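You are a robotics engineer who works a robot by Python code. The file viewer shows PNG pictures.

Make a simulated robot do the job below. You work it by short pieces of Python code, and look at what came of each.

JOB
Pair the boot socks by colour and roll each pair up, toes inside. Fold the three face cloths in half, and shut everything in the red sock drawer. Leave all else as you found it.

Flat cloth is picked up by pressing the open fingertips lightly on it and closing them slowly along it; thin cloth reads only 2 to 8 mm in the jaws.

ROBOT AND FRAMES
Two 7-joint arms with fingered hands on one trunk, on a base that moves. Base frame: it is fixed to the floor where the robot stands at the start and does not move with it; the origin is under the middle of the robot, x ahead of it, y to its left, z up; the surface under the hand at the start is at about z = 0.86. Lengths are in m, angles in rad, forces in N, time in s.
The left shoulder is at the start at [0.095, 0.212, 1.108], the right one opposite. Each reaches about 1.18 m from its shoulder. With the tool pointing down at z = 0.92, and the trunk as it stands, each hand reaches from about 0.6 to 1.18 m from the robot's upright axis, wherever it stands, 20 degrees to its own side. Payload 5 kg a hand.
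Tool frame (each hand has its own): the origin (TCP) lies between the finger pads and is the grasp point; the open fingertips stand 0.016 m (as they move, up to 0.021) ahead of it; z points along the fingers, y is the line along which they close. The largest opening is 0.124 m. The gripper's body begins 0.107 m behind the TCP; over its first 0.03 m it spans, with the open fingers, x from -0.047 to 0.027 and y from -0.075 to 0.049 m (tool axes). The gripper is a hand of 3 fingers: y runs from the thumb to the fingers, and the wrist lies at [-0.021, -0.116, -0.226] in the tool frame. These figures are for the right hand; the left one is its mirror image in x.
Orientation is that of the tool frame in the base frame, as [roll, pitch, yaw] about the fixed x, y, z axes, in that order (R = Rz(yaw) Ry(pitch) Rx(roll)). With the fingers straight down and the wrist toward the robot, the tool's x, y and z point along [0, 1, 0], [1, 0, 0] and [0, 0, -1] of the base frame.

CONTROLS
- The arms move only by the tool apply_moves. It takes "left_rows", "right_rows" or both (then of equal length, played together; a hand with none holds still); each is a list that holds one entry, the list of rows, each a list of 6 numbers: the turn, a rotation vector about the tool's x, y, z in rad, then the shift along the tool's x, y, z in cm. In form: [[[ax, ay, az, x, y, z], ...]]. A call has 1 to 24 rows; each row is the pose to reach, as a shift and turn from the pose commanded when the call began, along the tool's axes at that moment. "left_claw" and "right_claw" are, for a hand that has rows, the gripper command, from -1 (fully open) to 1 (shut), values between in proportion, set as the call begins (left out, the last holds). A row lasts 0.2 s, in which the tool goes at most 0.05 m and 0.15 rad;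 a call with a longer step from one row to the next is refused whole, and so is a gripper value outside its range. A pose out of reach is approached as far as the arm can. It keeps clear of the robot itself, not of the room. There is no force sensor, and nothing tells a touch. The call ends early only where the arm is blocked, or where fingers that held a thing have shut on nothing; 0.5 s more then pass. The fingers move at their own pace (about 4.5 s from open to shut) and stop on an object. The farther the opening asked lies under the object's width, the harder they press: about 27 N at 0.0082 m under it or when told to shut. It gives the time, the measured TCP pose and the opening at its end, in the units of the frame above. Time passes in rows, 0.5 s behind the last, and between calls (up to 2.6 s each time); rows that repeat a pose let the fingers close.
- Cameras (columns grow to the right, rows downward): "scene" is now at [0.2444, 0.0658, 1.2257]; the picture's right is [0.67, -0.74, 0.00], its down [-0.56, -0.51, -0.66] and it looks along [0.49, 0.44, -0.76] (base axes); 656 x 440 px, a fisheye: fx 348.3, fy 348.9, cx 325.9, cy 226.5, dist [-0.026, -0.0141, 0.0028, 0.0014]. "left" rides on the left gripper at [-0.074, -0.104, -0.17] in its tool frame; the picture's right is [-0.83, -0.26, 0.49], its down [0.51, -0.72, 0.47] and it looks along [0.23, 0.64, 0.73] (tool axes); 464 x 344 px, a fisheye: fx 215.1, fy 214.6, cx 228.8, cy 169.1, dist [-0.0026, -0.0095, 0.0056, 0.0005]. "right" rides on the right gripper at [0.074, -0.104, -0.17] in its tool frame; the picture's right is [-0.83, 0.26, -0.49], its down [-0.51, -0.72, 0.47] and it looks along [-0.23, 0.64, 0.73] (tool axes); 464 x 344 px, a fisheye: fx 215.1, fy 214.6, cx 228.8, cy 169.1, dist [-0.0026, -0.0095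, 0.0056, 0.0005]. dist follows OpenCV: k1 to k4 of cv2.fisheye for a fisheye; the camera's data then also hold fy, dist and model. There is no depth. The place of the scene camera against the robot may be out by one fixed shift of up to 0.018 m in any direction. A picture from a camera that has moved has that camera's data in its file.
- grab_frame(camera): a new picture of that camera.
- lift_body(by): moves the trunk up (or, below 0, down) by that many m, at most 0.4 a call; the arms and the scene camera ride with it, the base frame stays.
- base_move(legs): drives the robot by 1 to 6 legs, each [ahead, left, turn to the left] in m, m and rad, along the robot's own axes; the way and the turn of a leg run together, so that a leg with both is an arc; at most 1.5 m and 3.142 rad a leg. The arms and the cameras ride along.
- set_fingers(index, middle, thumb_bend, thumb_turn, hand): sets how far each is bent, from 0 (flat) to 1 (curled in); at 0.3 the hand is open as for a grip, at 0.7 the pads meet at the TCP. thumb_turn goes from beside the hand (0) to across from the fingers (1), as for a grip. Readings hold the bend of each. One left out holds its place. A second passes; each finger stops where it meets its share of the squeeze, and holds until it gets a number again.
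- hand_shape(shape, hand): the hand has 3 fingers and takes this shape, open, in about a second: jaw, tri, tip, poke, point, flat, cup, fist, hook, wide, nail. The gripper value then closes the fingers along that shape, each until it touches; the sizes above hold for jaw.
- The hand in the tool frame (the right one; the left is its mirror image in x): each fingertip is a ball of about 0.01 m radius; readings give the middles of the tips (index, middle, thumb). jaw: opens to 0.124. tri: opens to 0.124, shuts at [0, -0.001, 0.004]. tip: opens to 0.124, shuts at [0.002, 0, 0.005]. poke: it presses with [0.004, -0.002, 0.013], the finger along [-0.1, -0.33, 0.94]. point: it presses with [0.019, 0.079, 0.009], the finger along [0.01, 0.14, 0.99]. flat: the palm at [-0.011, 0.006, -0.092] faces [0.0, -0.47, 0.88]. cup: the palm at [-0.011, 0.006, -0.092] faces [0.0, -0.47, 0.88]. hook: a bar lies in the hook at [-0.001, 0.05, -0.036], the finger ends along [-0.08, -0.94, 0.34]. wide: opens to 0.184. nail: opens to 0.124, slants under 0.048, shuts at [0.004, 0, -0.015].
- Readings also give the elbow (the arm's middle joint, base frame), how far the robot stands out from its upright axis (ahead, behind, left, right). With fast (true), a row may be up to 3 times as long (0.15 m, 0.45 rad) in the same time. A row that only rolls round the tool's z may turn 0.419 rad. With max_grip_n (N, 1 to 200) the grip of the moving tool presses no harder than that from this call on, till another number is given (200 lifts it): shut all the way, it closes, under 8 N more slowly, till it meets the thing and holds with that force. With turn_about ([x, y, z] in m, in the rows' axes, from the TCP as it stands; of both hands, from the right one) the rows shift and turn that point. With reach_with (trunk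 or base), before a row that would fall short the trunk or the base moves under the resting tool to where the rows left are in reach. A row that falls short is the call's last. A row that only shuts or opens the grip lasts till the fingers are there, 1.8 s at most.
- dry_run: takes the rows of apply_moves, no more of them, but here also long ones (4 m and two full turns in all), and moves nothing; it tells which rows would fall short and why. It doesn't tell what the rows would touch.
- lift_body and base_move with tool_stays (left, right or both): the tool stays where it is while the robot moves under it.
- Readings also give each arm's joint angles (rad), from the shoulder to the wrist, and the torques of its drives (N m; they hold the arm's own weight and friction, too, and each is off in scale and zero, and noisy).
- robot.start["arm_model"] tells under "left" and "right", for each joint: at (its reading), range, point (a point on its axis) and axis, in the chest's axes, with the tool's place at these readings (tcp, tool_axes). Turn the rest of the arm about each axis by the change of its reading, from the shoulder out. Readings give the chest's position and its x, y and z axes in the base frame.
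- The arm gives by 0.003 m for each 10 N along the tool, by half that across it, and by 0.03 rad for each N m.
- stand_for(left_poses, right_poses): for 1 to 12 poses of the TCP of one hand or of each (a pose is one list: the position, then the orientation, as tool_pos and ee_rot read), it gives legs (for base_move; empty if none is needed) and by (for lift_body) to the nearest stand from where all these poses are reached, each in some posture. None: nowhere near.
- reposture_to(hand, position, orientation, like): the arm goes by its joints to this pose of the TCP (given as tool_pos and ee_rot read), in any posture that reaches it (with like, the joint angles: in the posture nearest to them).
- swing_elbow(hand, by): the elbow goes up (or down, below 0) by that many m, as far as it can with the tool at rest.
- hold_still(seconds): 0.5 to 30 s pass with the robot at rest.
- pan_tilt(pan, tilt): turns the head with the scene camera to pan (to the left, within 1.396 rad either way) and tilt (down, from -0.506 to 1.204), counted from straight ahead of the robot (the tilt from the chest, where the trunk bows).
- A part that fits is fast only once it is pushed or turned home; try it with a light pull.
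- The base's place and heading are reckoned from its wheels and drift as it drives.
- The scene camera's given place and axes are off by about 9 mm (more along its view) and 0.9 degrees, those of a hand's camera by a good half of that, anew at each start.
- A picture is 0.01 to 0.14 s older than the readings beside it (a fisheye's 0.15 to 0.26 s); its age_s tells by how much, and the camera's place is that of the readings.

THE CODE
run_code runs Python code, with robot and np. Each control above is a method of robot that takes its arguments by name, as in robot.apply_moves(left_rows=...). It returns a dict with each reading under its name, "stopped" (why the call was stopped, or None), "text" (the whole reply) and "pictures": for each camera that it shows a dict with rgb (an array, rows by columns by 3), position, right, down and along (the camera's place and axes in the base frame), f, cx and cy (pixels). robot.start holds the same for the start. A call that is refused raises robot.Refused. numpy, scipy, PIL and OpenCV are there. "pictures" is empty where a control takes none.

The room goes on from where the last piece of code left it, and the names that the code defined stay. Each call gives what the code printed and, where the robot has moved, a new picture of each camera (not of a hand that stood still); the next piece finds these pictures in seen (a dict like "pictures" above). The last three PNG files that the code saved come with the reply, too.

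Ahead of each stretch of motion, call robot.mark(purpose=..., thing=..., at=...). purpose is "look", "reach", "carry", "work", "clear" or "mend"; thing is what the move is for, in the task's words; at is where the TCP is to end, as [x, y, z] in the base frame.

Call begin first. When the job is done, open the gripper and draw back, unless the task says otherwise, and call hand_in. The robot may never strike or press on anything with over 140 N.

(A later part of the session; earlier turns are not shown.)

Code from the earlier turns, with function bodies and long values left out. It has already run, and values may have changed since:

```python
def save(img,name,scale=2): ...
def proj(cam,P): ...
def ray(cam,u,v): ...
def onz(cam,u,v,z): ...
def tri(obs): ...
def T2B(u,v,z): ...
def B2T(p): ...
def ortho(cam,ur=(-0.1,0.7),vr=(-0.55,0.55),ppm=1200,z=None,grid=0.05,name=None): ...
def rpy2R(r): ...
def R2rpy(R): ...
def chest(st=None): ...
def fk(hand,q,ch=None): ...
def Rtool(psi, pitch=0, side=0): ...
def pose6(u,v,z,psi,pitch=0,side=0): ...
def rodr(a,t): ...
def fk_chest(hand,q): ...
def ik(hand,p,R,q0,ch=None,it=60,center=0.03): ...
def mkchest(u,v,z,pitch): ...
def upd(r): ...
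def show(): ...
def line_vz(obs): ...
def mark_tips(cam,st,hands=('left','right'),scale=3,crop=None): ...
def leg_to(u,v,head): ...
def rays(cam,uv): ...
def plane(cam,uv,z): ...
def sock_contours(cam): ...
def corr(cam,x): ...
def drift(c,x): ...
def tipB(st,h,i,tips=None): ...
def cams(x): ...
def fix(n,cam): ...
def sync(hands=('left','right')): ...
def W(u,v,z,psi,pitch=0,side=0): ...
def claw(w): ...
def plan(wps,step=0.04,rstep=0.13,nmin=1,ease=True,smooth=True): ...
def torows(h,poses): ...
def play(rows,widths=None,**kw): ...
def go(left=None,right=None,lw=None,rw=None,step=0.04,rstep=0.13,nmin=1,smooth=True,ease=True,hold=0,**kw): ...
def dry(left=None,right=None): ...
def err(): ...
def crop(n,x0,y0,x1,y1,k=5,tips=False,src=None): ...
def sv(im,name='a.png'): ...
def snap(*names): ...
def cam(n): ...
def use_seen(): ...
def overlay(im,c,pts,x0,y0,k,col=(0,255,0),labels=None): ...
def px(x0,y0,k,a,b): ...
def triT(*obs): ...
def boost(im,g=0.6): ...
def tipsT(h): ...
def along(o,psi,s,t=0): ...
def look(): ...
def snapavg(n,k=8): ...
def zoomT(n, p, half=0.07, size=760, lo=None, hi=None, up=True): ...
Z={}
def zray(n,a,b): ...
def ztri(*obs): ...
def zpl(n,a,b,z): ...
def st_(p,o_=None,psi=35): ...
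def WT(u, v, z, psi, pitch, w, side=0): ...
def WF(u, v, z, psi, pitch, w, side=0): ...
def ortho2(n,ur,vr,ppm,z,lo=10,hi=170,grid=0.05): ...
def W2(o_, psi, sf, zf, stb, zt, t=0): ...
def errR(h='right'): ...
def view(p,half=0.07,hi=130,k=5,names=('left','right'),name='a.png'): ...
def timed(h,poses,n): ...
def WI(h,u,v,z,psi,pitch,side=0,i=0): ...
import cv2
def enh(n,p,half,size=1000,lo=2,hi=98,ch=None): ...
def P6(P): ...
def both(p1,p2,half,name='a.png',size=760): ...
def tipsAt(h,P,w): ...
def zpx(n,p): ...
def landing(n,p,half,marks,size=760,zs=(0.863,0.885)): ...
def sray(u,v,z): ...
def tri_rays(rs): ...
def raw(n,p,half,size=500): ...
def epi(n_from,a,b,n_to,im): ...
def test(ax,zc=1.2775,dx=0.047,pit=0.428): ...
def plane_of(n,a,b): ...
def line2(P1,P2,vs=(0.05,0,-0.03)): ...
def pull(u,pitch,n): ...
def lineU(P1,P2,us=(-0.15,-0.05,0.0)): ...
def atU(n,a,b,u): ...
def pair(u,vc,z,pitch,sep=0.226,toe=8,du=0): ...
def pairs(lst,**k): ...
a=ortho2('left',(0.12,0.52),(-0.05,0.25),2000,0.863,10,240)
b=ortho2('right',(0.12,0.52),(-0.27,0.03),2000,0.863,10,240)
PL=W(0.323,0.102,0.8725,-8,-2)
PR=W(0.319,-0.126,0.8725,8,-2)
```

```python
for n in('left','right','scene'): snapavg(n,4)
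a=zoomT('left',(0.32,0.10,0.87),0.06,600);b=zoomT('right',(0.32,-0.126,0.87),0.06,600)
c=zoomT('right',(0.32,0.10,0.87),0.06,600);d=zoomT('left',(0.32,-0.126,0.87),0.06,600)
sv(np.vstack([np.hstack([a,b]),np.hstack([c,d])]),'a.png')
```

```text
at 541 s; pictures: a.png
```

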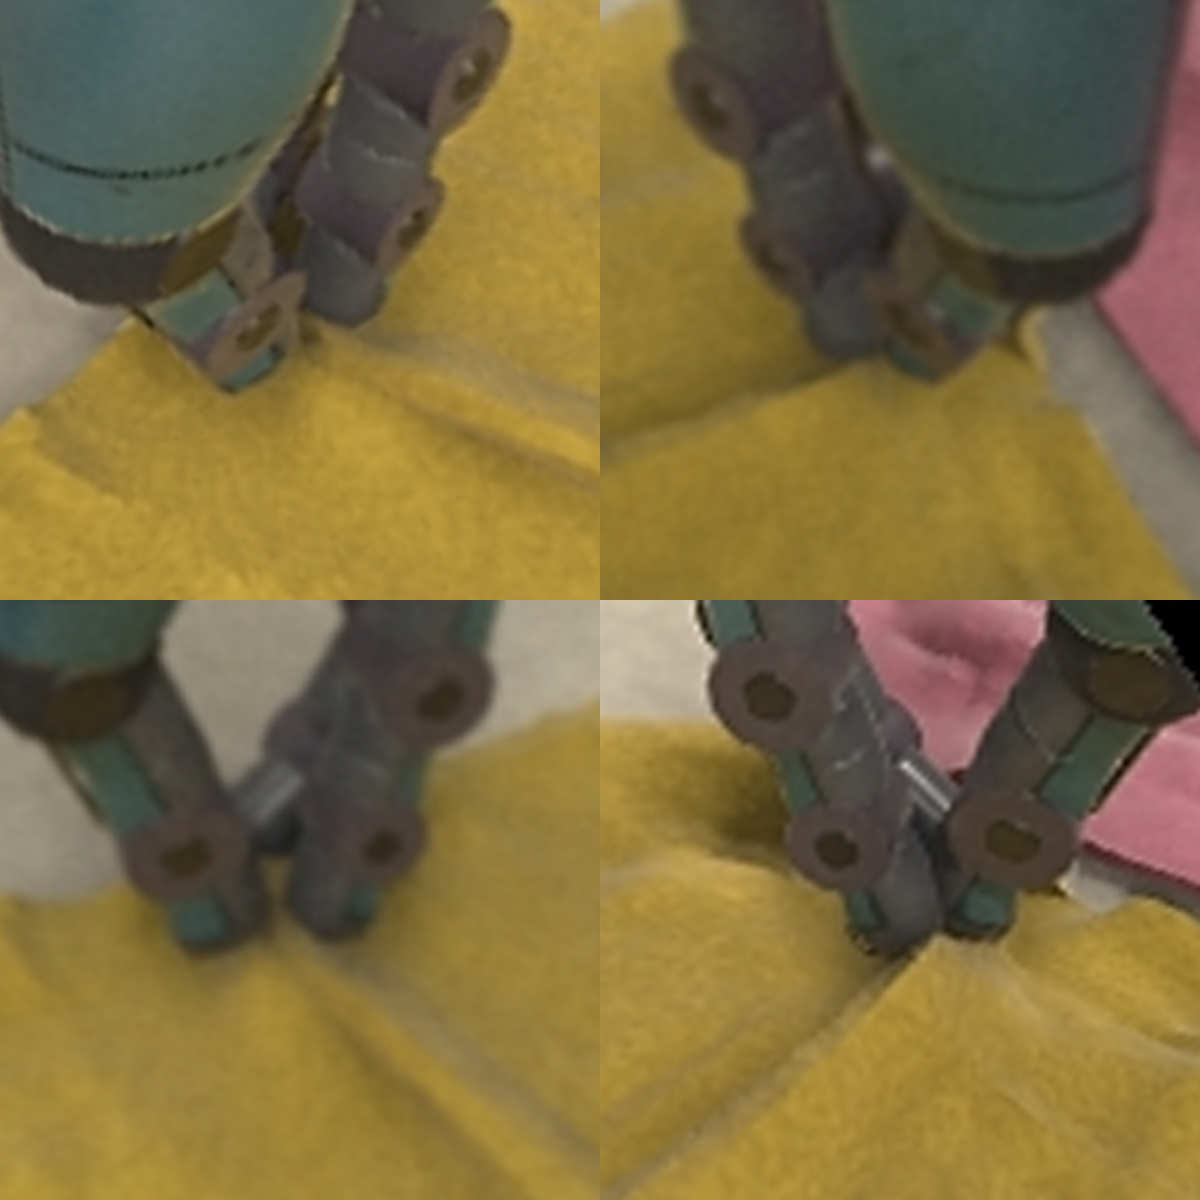

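```python
PL=W(0.321,0.102,0.915,-8,-2);PR=W(0.319,-0.126,0.915,8,-2)
robot.mark(purpose='work',thing='yellow face cloth',at=list(PR[0]))
go(left=PL,right=PR,step=0.012)
show();print(tipsT('left'),tipsT('right'))
```

```text
left T [0.3222 0.1019 0.9154] w 0.0 elbow [-0.16  0.39  1.11] q [1.593, 0.447, -1.127, 1.216, 0.773, -1.093, 0.597]
right T [ 0.3207 -0.1257  0.9152] w 0.0 elbow [-0.17 -0.41  1.13] q [1.646, 0.496, -1.23, 1.229, 0.848, -1.038, 0.623]
[array([0.325 , 0.0913, 0.9097]), array([0.325 , 0.1183, 0.9119]), array([0.3062, 0.1039, 0.9107])] [array([ 0.3196, -0.114 ,  0.9113]), array([ 0.3291, -0.1395,  0.9094]), array([ 0.3131, -0.1257,  0.9117])]
at 542 s; pictures: scene, right, left
```

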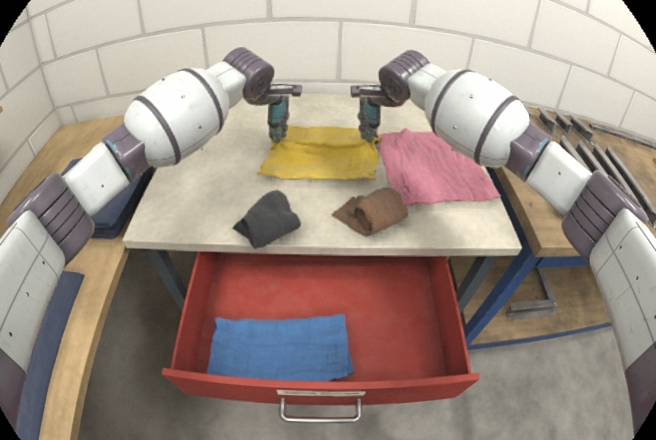

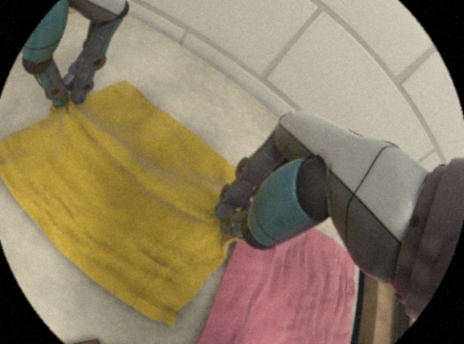

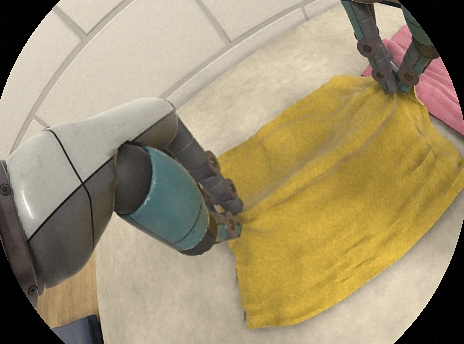

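```python
L,R_=pairs([(0.32,-0.012,0.97,-2),(0.30,-0.008,1.045,-2)],sep=0.23)
robot.mark(purpose='work',thing='yellow face cloth',at=list(R_[-1][0]))
go(left=L,right=R_,step=0.022)
show()
for n in('left','right','scene'): snapavg(n,4)
a=zoomT('left',(0.30,-0.06,0.96),0.14,600);b=zoomT('right',(0.30,0.04,0.96),0.14,600)
c=zoomT('scene',(0.30,-0.01,0.96),0.2,600)
sv(np.hstack([a,b,c]),'a.png')
```

```text
left T [0.3016 0.1072 1.0451] w 0.0 elbow [-0.16  0.41  1.16] q [1.707, 0.496, -1.075, 1.347, 0.848, -1.278, 0.606]
right T [ 0.3018 -0.1226  1.0453] w 0.0 elbow [-0.16 -0.43  1.18] q [1.763, 0.534, -1.173, 1.347, 0.918, -1.223, 0.628]
at 548 s; pictures: scene, right, left, a.png
```

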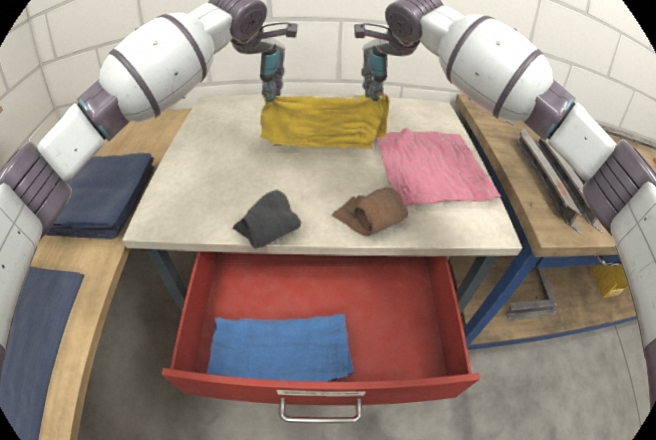

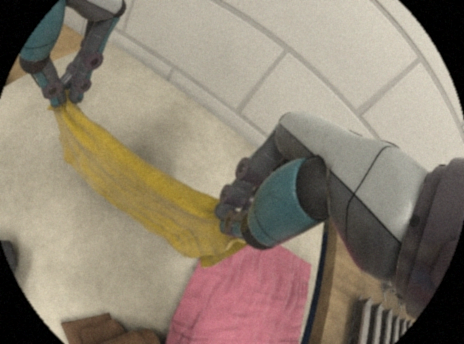

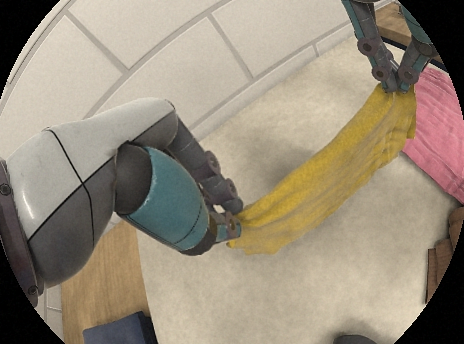

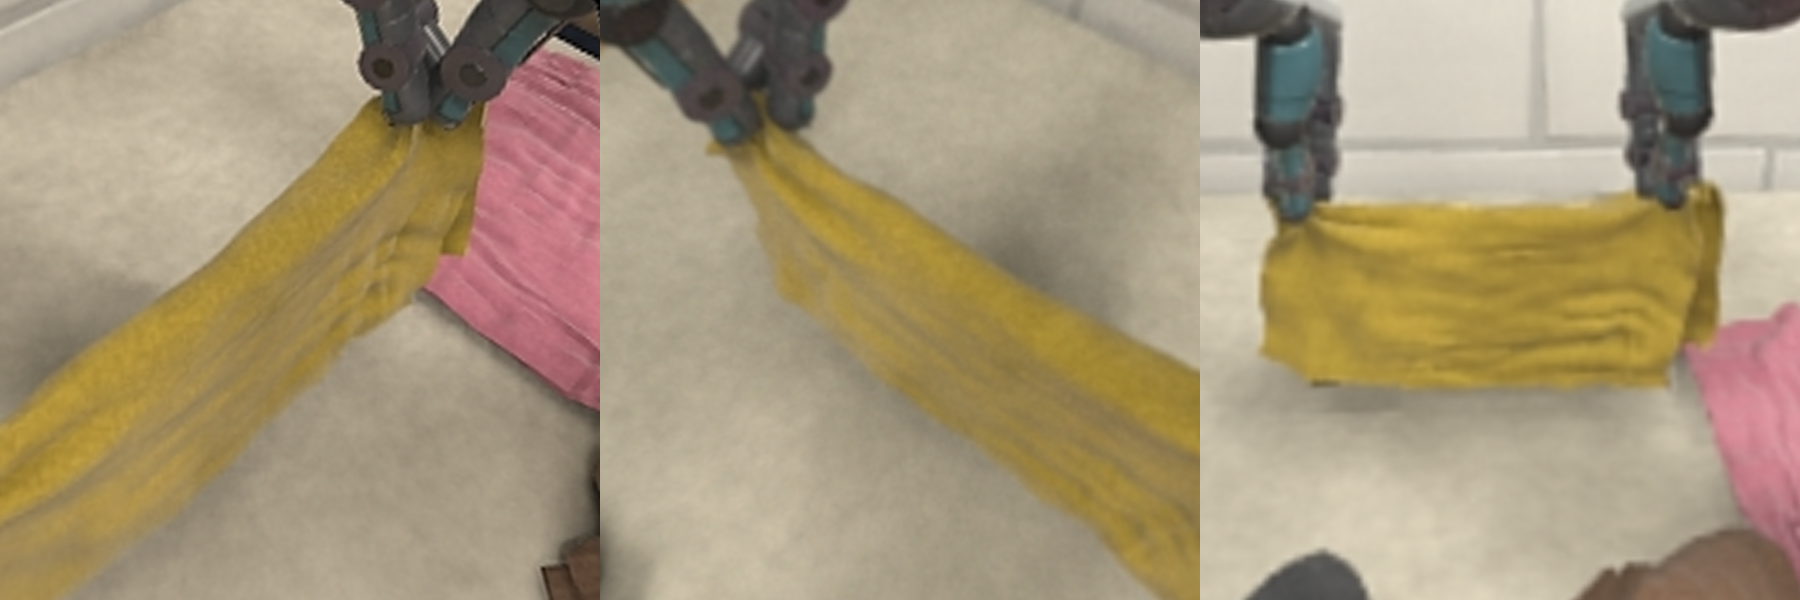

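```python
snapavg('scene',12);snapavg('left',8);snapavg('right',8)
def vert(n,u,vr,zr,ppm=3000,lo=10,hi=240):
    c=cam(n);vs=np.arange(vr[1],vr[0],-1/ppm);zs=np.arange(zr[1],zr[0],-1/ppm);V,Zz=np.meshgrid(vs,zs)
    o=T2B(u,0,0);ev=T2B(u,1,0)-o
    P=o+V[...,None]*ev+Zz[...,None]*np.array([0,0,1.])
    uv=proj(c,P).astype(np.float32)
    im=cv2.remap(c.get('f32',c['rgb'].astype(np.float32)),uv[...,0],uv[...,1],cv2.INTER_CUBIC)
    im=(np.clip((im-lo)/(hi-lo),0,1)*255).astype(np.uint8).copy()
    for v in np.arange(np.ceil(vr[0]/.05)*.05,vr[1],.05):
        x=int((vr[1]-v)*ppm);cv2.line(im,(x,0),(x,12),(255,0,0),1);cv2.putText(im,'%.2f'%v,(x-15,25),0,.45,(255,0,0))
    for z in np.arange(np.ceil(zr[0]/.02)*.02,zr[1],.02):
        y=int((zr[1]-z)*ppm);cv2.line(im,(0,y),(12,y),(255,0,0),1);cv2.putText(im,'%.2f'%z,(14,y+4),0,.45,(255,0,0))
    return im
sv(vert('scene',0.30,(-0.22,0.2),(0.85,1.09)),'a.png')
sv(np.hstack([zoomT('left',(0.30,-0.13,0.97),0.08,750),zoomT('right',(0.30,-0.13,0.95),0.08,750)]),'b.png')
sv(np.hstack([zoomT('left',(0.30,0.11,0.95),0.08,750),zoomT('right',(0.30,0.11,0.97),0.08,750)]),'c.png')
```

```text
at 548 s; pictures: a.png, b.png, c.png
```

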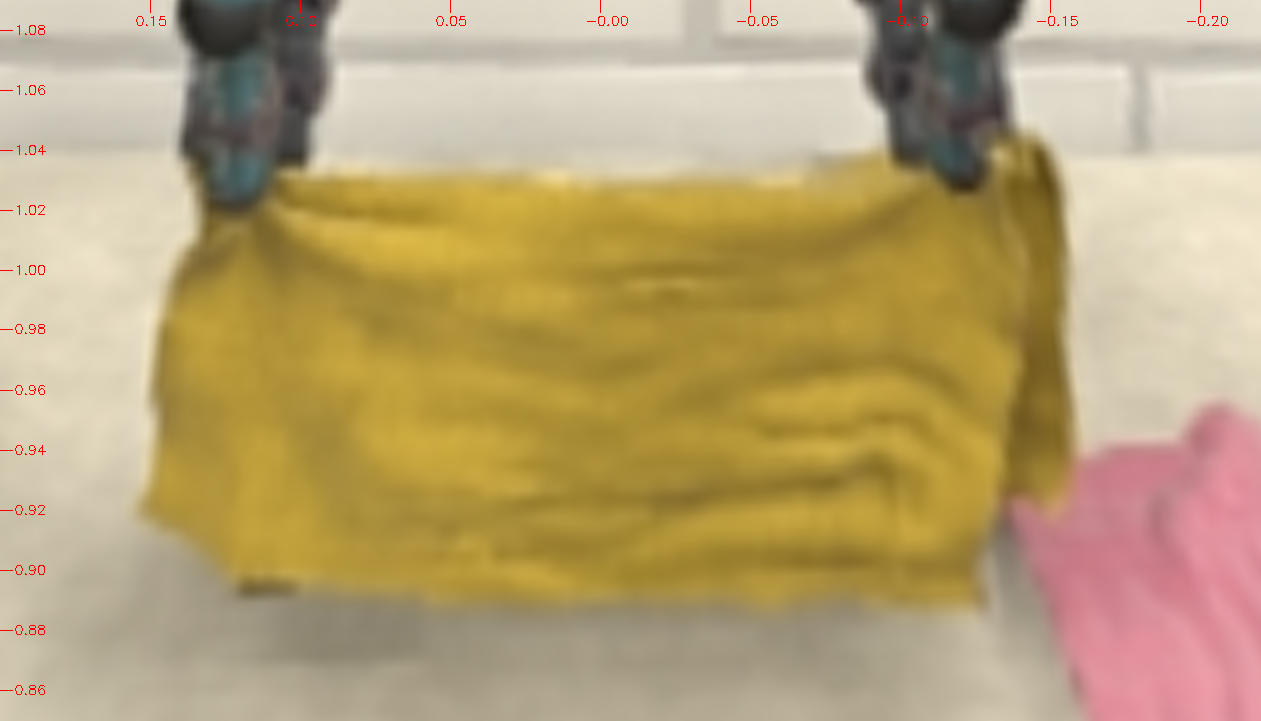

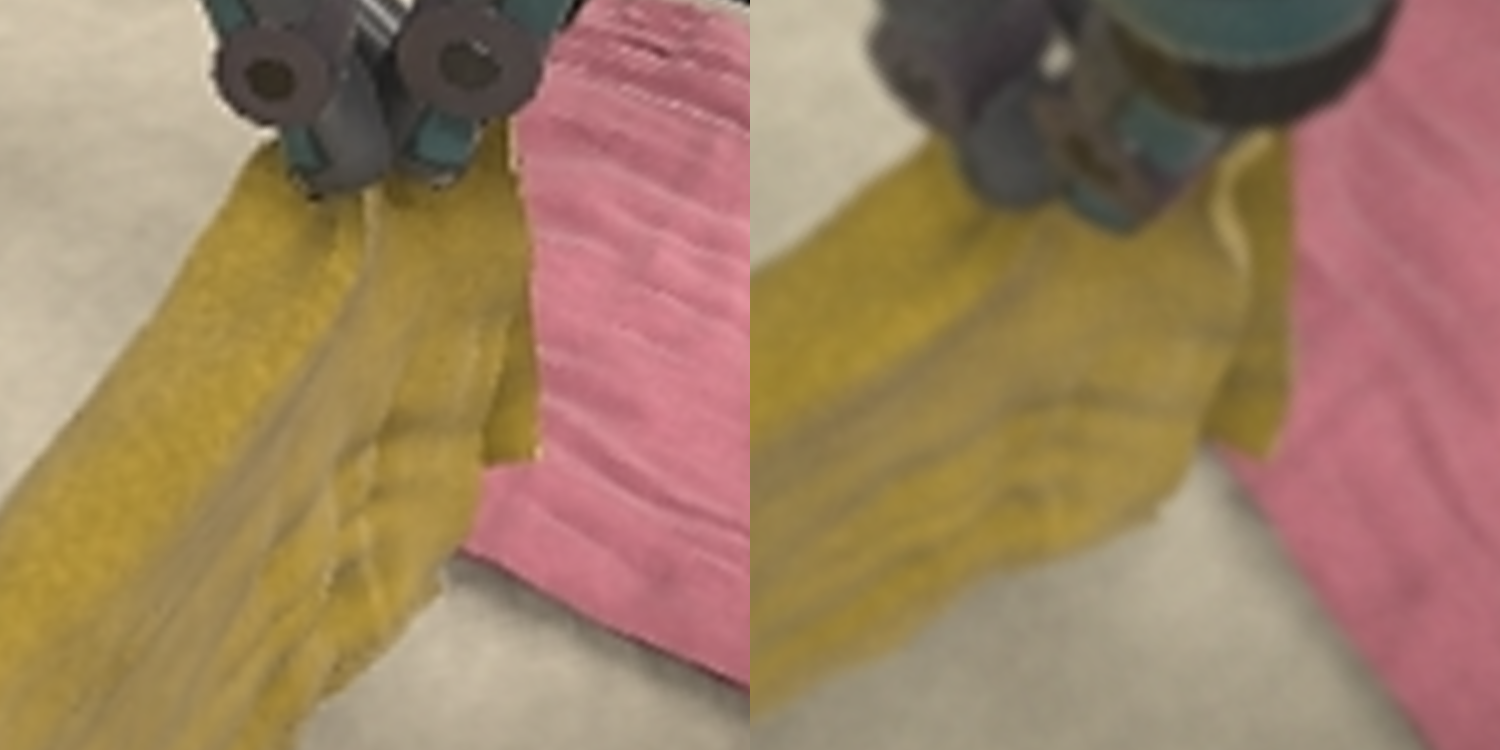

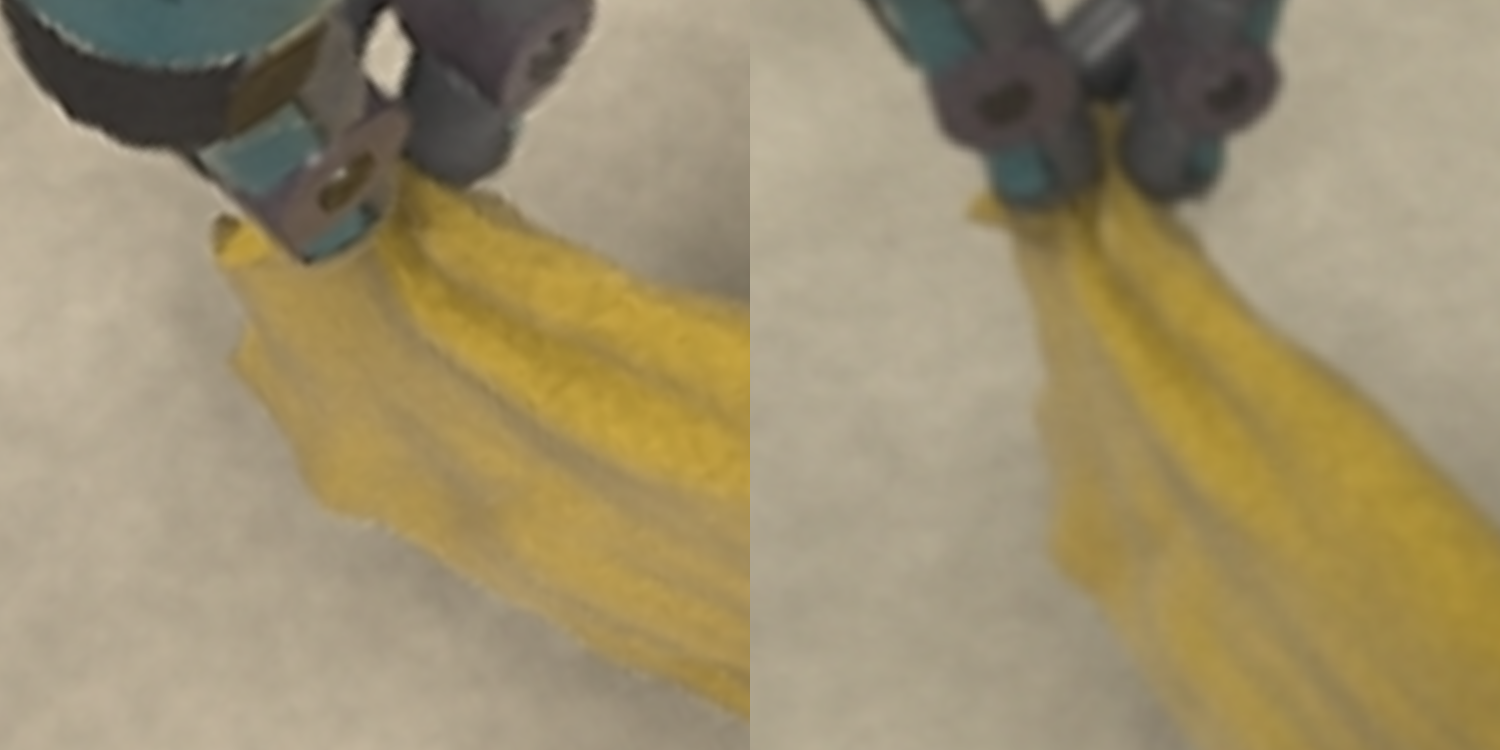

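```python
ims=[zoomT(n,(0.30,0.125,0.915),0.06,600,40,220) for n in('left','right','scene')]
sv(np.hstack(ims),'a.png');ZL=dict(Z)
ims=[zoomT(n,(0.30,-0.14,0.915),0.06,600,40,220) for n in('left','right','scene')]
sv(np.hstack(ims),'b.png');ZR=dict(Z)
for n in('left','right','scene'): print(n,B2T(cam(n)['position']).round(3))
```

```text
left [0.185 0.05  1.21 ]
right [ 0.181 -0.063  1.217]
scene [-0.426  0.005  1.393]
at 548 s; pictures: a.png, b.png
```

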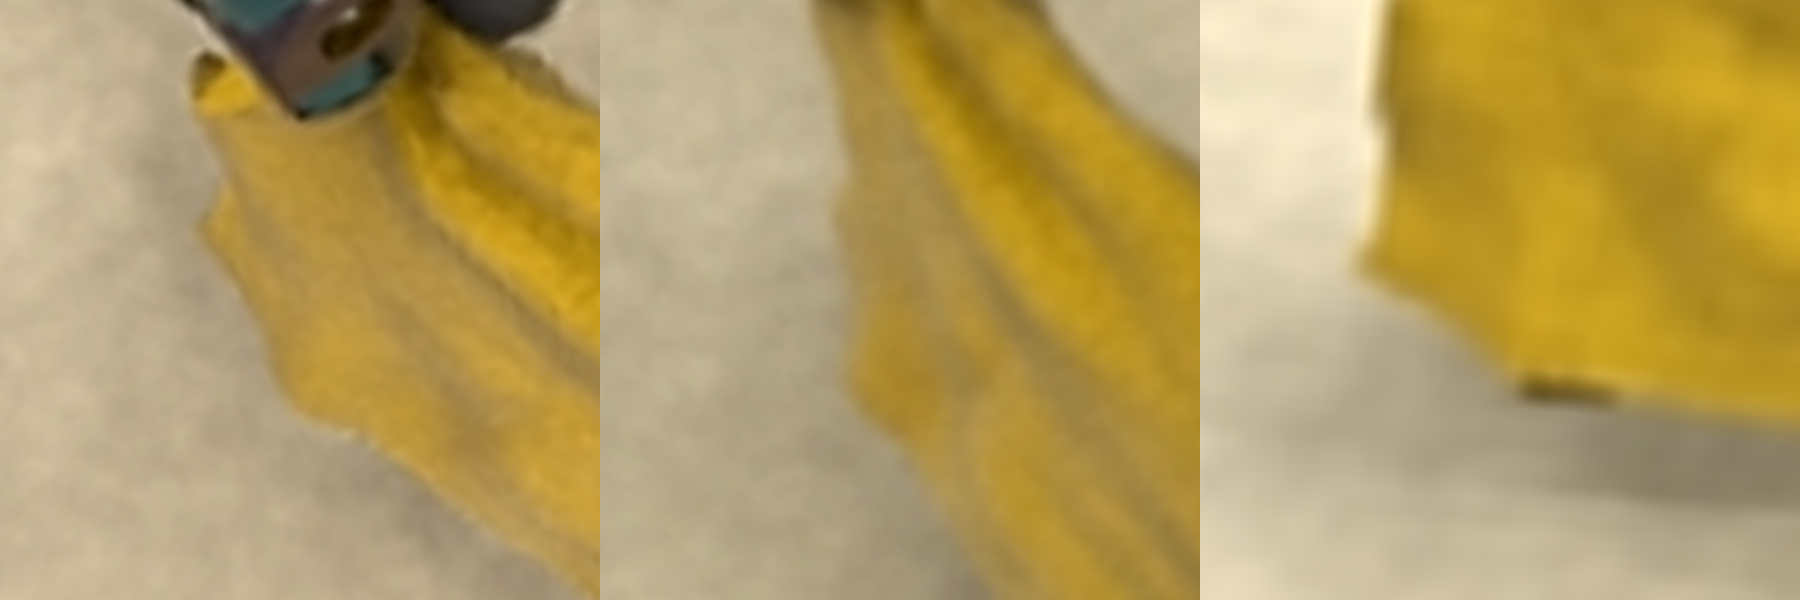

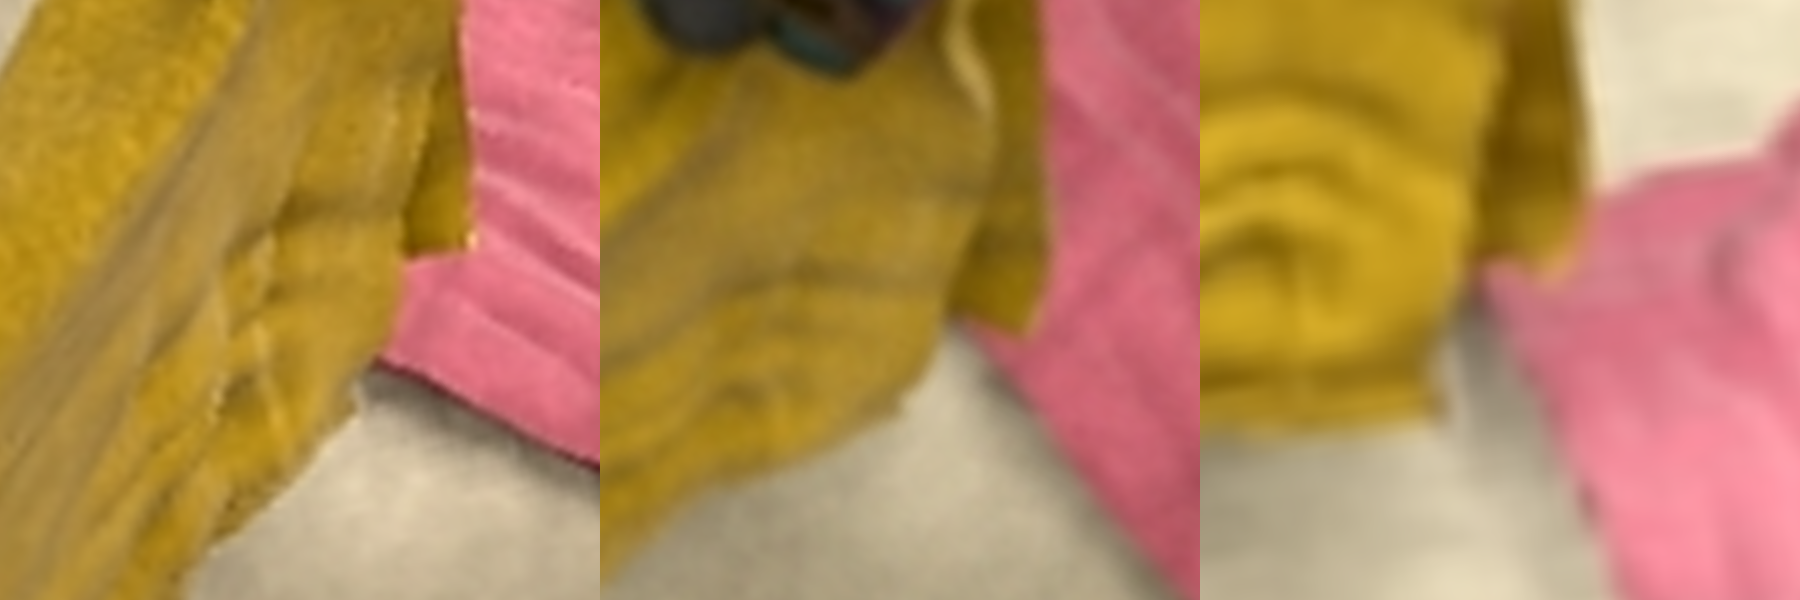

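```python
Z.update(ZL)
print('near-left',ztri(('left',200,228),('right',232,210),('scene',158,268)))
print('bottom bump',ztri(('left',295,410),('right',250,390)))
Z.update(ZR)
print('far-right',ztri(('left',475,247),('right',428,338),('scene',350,278)))
print('near-right',ztri(('left',357,410),('right',302,412),('scene',245,418)))
```

```text
near-left (array([0.301, 0.152, 0.918]), [0.0017, 0.0016, 0.0027])
bottom bump (array([0.281, 0.114, 0.912]), [0.0003, 0.0003])
far-right (array([ 0.268, -0.147,  0.942]), [0.0026, 0.0023, 0.0041])
near-right (array([ 0.282, -0.128,  0.902]), [0.0022, 0.0023, 0.0035])
at 548 s; pictures: none, as the robot has not moved
```

```python
carry=[(0.17,0.015,1.085,-2),(0.0,0.06,1.085,4),(-0.09,0.09,1.005,14),(-0.19,0.075,0.90,23),(-0.205,0.075,0.872,24)]
L,R_=pairs(carry,sep=0.23)
r=dry(left=L,right=R_)
```

```text
every row is in reach
left fingertips at the last pose, as now bent (base frame): [[0.256, 0.47, 0.866], [0.248, 0.495, 0.869], [0.236, 0.476, 0.875]]
right fingertips at the last pose, as now bent (base frame): [[0.324, 0.272, 0.868], [0.339, 0.251, 0.864], [0.322, 0.26, 0.873]]
at 548 s; pictures: scene
```

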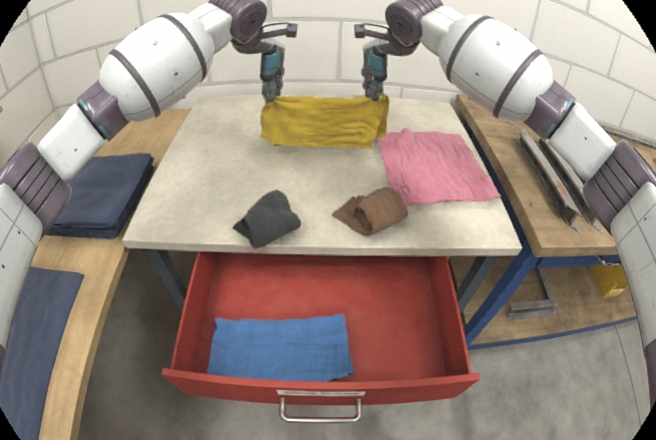

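```python
robot.mark(purpose='carry',thing='yellow face cloth',at=list(R_[-1][0]))
go(left=L,right=R_,step=0.03)
show()
for n in('left','right','scene'): snapavg(n,4)
sv(np.hstack([zoomT('left',(-0.21,0.0,0.76),0.14,600),zoomT('right',(-0.21,0.15,0.76),0.14,600),zoomT('scene',(-0.21,0.08,0.76),0.2,600)]),'a.png')
```

```text
left T [-0.2038  0.1895  0.8728] w 0.0 elbow [-0.39  0.62  1.11] q [1.26, 1.103, -1.166, 2.426, 0.96, -1.522, 1.108]
right T [-0.2036 -0.0403  0.8722] w 0.0 elbow [-0.25 -0.5   1.07] q [1.447, 0.716, -1.384, 2.353, 0.923, -1.689, 1.393]
at 555 s; pictures: scene, right, left, a.png
```

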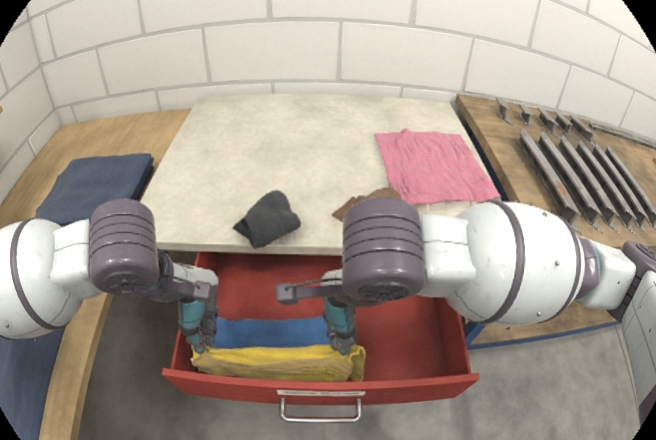

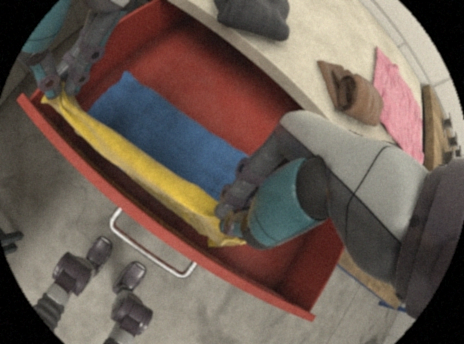

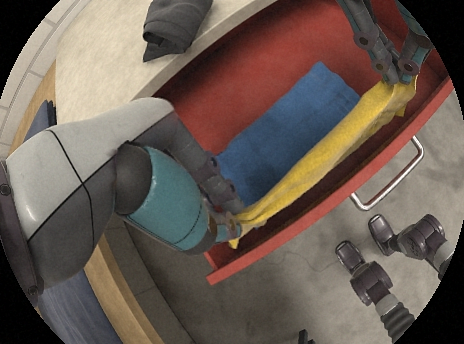

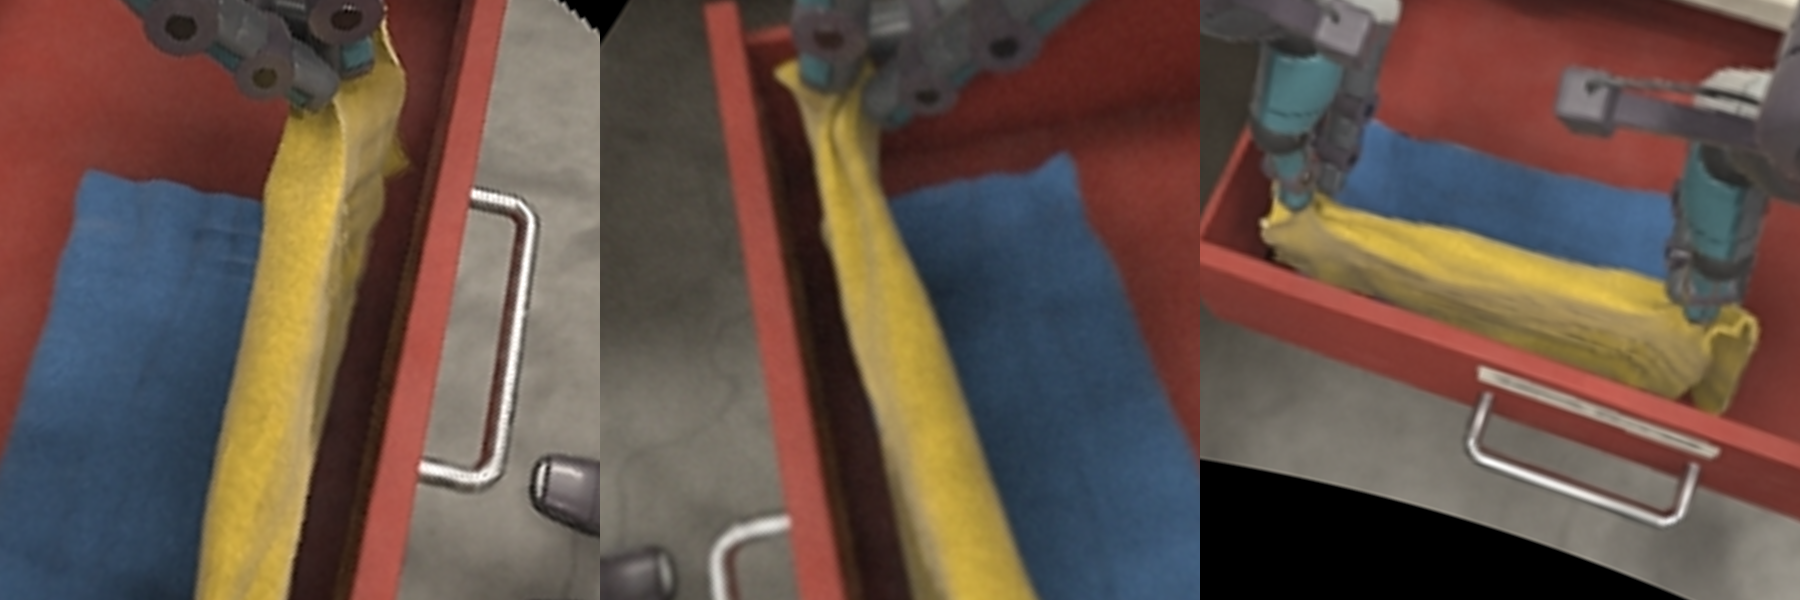

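```python
lay=[(-0.200,0.075,0.852,24),(-0.174,0.075,0.821,24),(-0.147,0.075,0.793,23),(-0.119,0.075,0.765,21),(-0.096,0.075,0.742,18)]
L,R_=pairs(lay,sep=0.23)
robot.mark(purpose='work',thing='yellow face cloth',at=list(R_[-1][0]))
go(left=L,right=R_,step=0.015)
show()
for n in('left','right','scene'): snapavg(n,4)
sv(np.hstack([ortho2('left',(-0.28,0.0),(-0.12,0.27),2200,0.712,10,240),ortho2('right',(-0.28,0.0),(-0.12,0.27),2200,0.712,10,240)]),'a.png')
sv(np.hstack([zoomT('left',(-0.13,-0.04,0.72),0.1,750),zoomT('right',(-0.13,0.19,0.72),0.1,750)]),'b.png')
```

```text
left T [-0.0947  0.1899  0.7422] w 0.0 elbow [-0.37  0.59  1.06] q [1.175, 0.972, -1.239, 2.086, 0.733, -1.274, 0.983]
right T [-0.0951 -0.0402  0.7422] w 0.0 elbow [-0.26 -0.49  1.04] q [1.363, 0.681, -1.47, 2.03, 0.688, -1.403, 1.229]
at 558 s; pictures: scene, right, left, a.png, b.png
```

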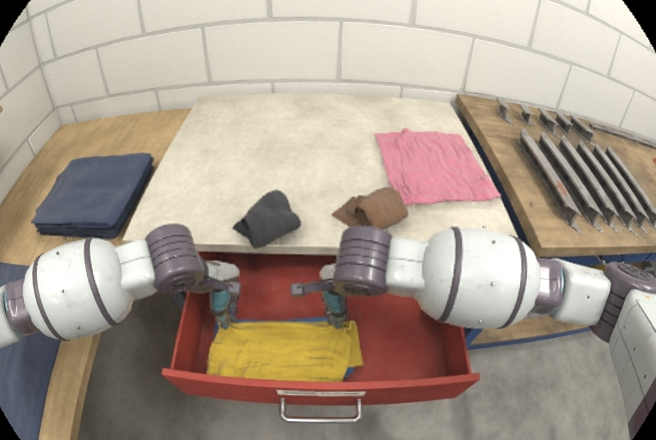

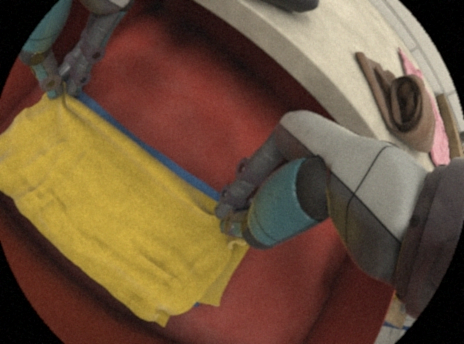

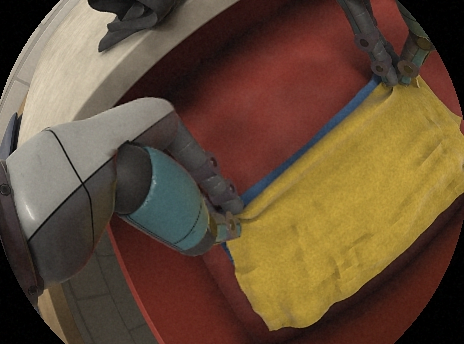

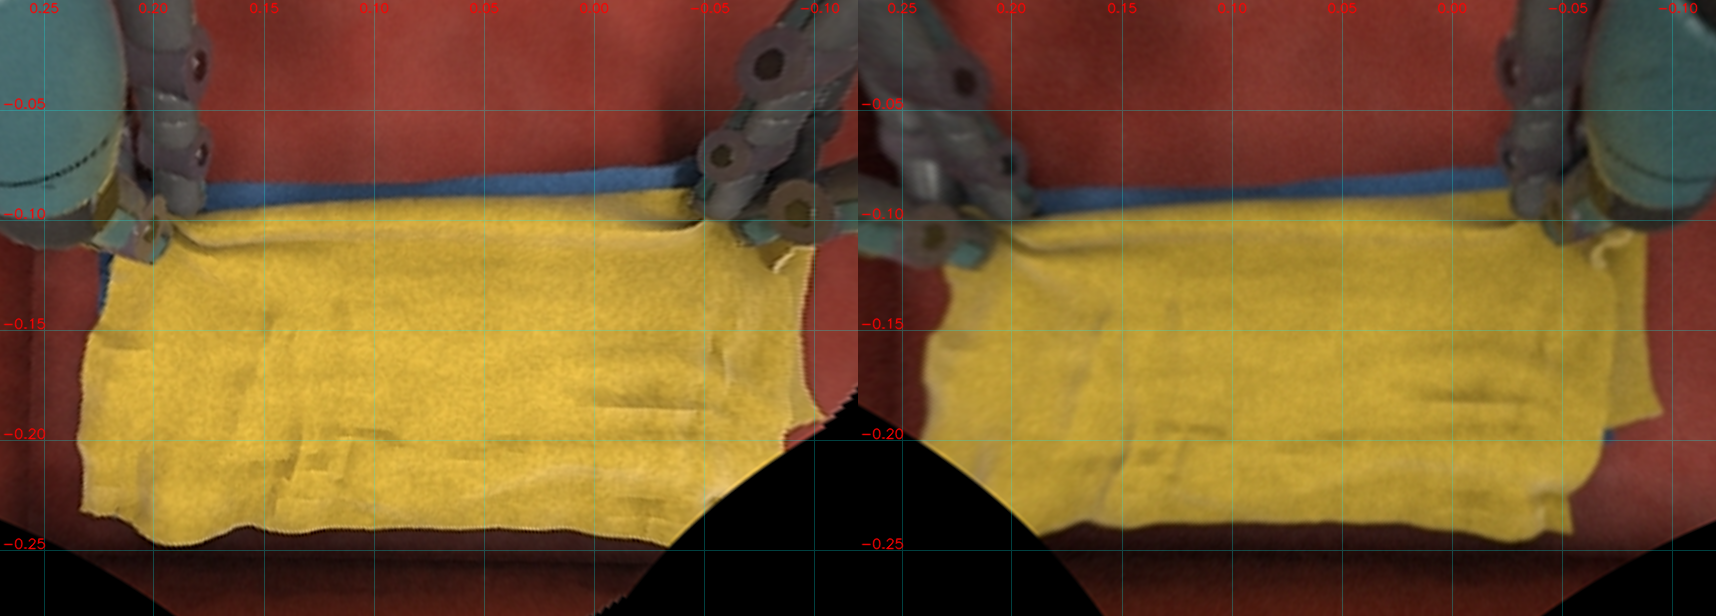

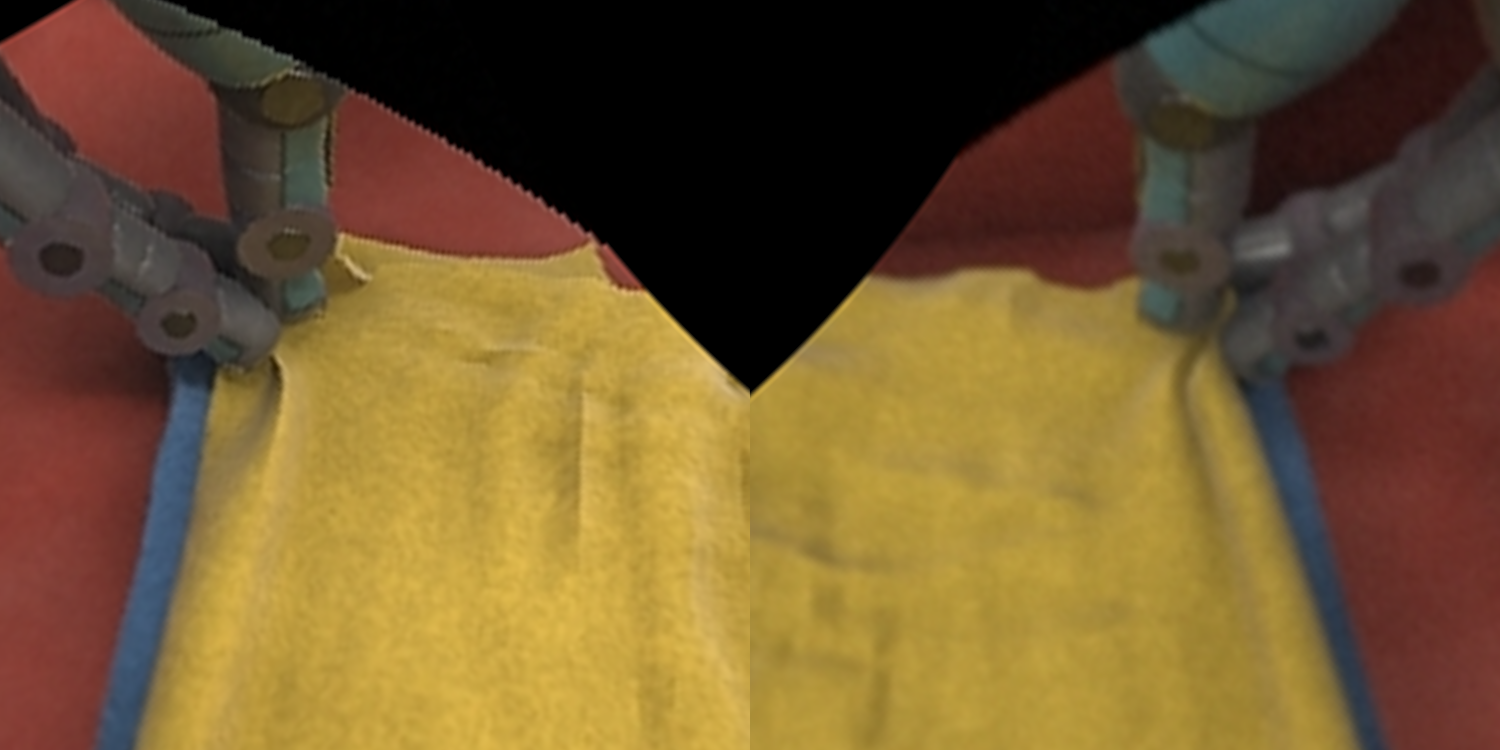

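```python
L=[W(-0.095,0.187,0.743,-8,18),W(-0.094,0.184,0.743,-8,18)]
R_=[W(-0.080,-0.042,0.746,8,6),W(-0.064,-0.044,0.746,8,-6)]
r=robot.dry_run(left_rows=torows('left',L),right_rows=torows('right',R_));print(r['text'][:100])
robot.mark(purpose='work',thing='yellow face cloth',at=list(R_[-1][0]))
play({'left':timed('left',L,[3,3]),'right':timed('right',R_,[3,3])})
show()
for n in('left','right','scene'): snapavg(n,4)
sv(np.hstack([ortho2('left',(-0.28,0.0),(-0.12,0.27),2200,0.716,10,240),ortho2('right',(-0.28,0.0),(-0.12,0.27),2200,0.716,10,240)]),'a.png')
sv(np.hstack([zoomT('left',(-0.13,-0.04,0.72),0.1,750),zoomT('right',(-0.13,0.19,0.72),0.1,750)]),'b.png')
```

```text
every row is in reach
left fingertips at the last pose, as now bent (base frame): [[0.362, 0.501, 0.
left T [-0.0928  0.1838  0.7434] w 0.0 elbow [-0.36  0.58  1.06] q [1.176, 0.958, -1.237, 2.082, 0.73, -1.283, 0.988]
right T [-0.0624 -0.0444  0.7463] w 0.0 elbow [-0.3  -0.51  1.02] q [1.269, 0.745, -1.515, 2.129, 0.141, -1.297, 1.398]
at 560 s; pictures: scene, right, left, a.png, b.png
```

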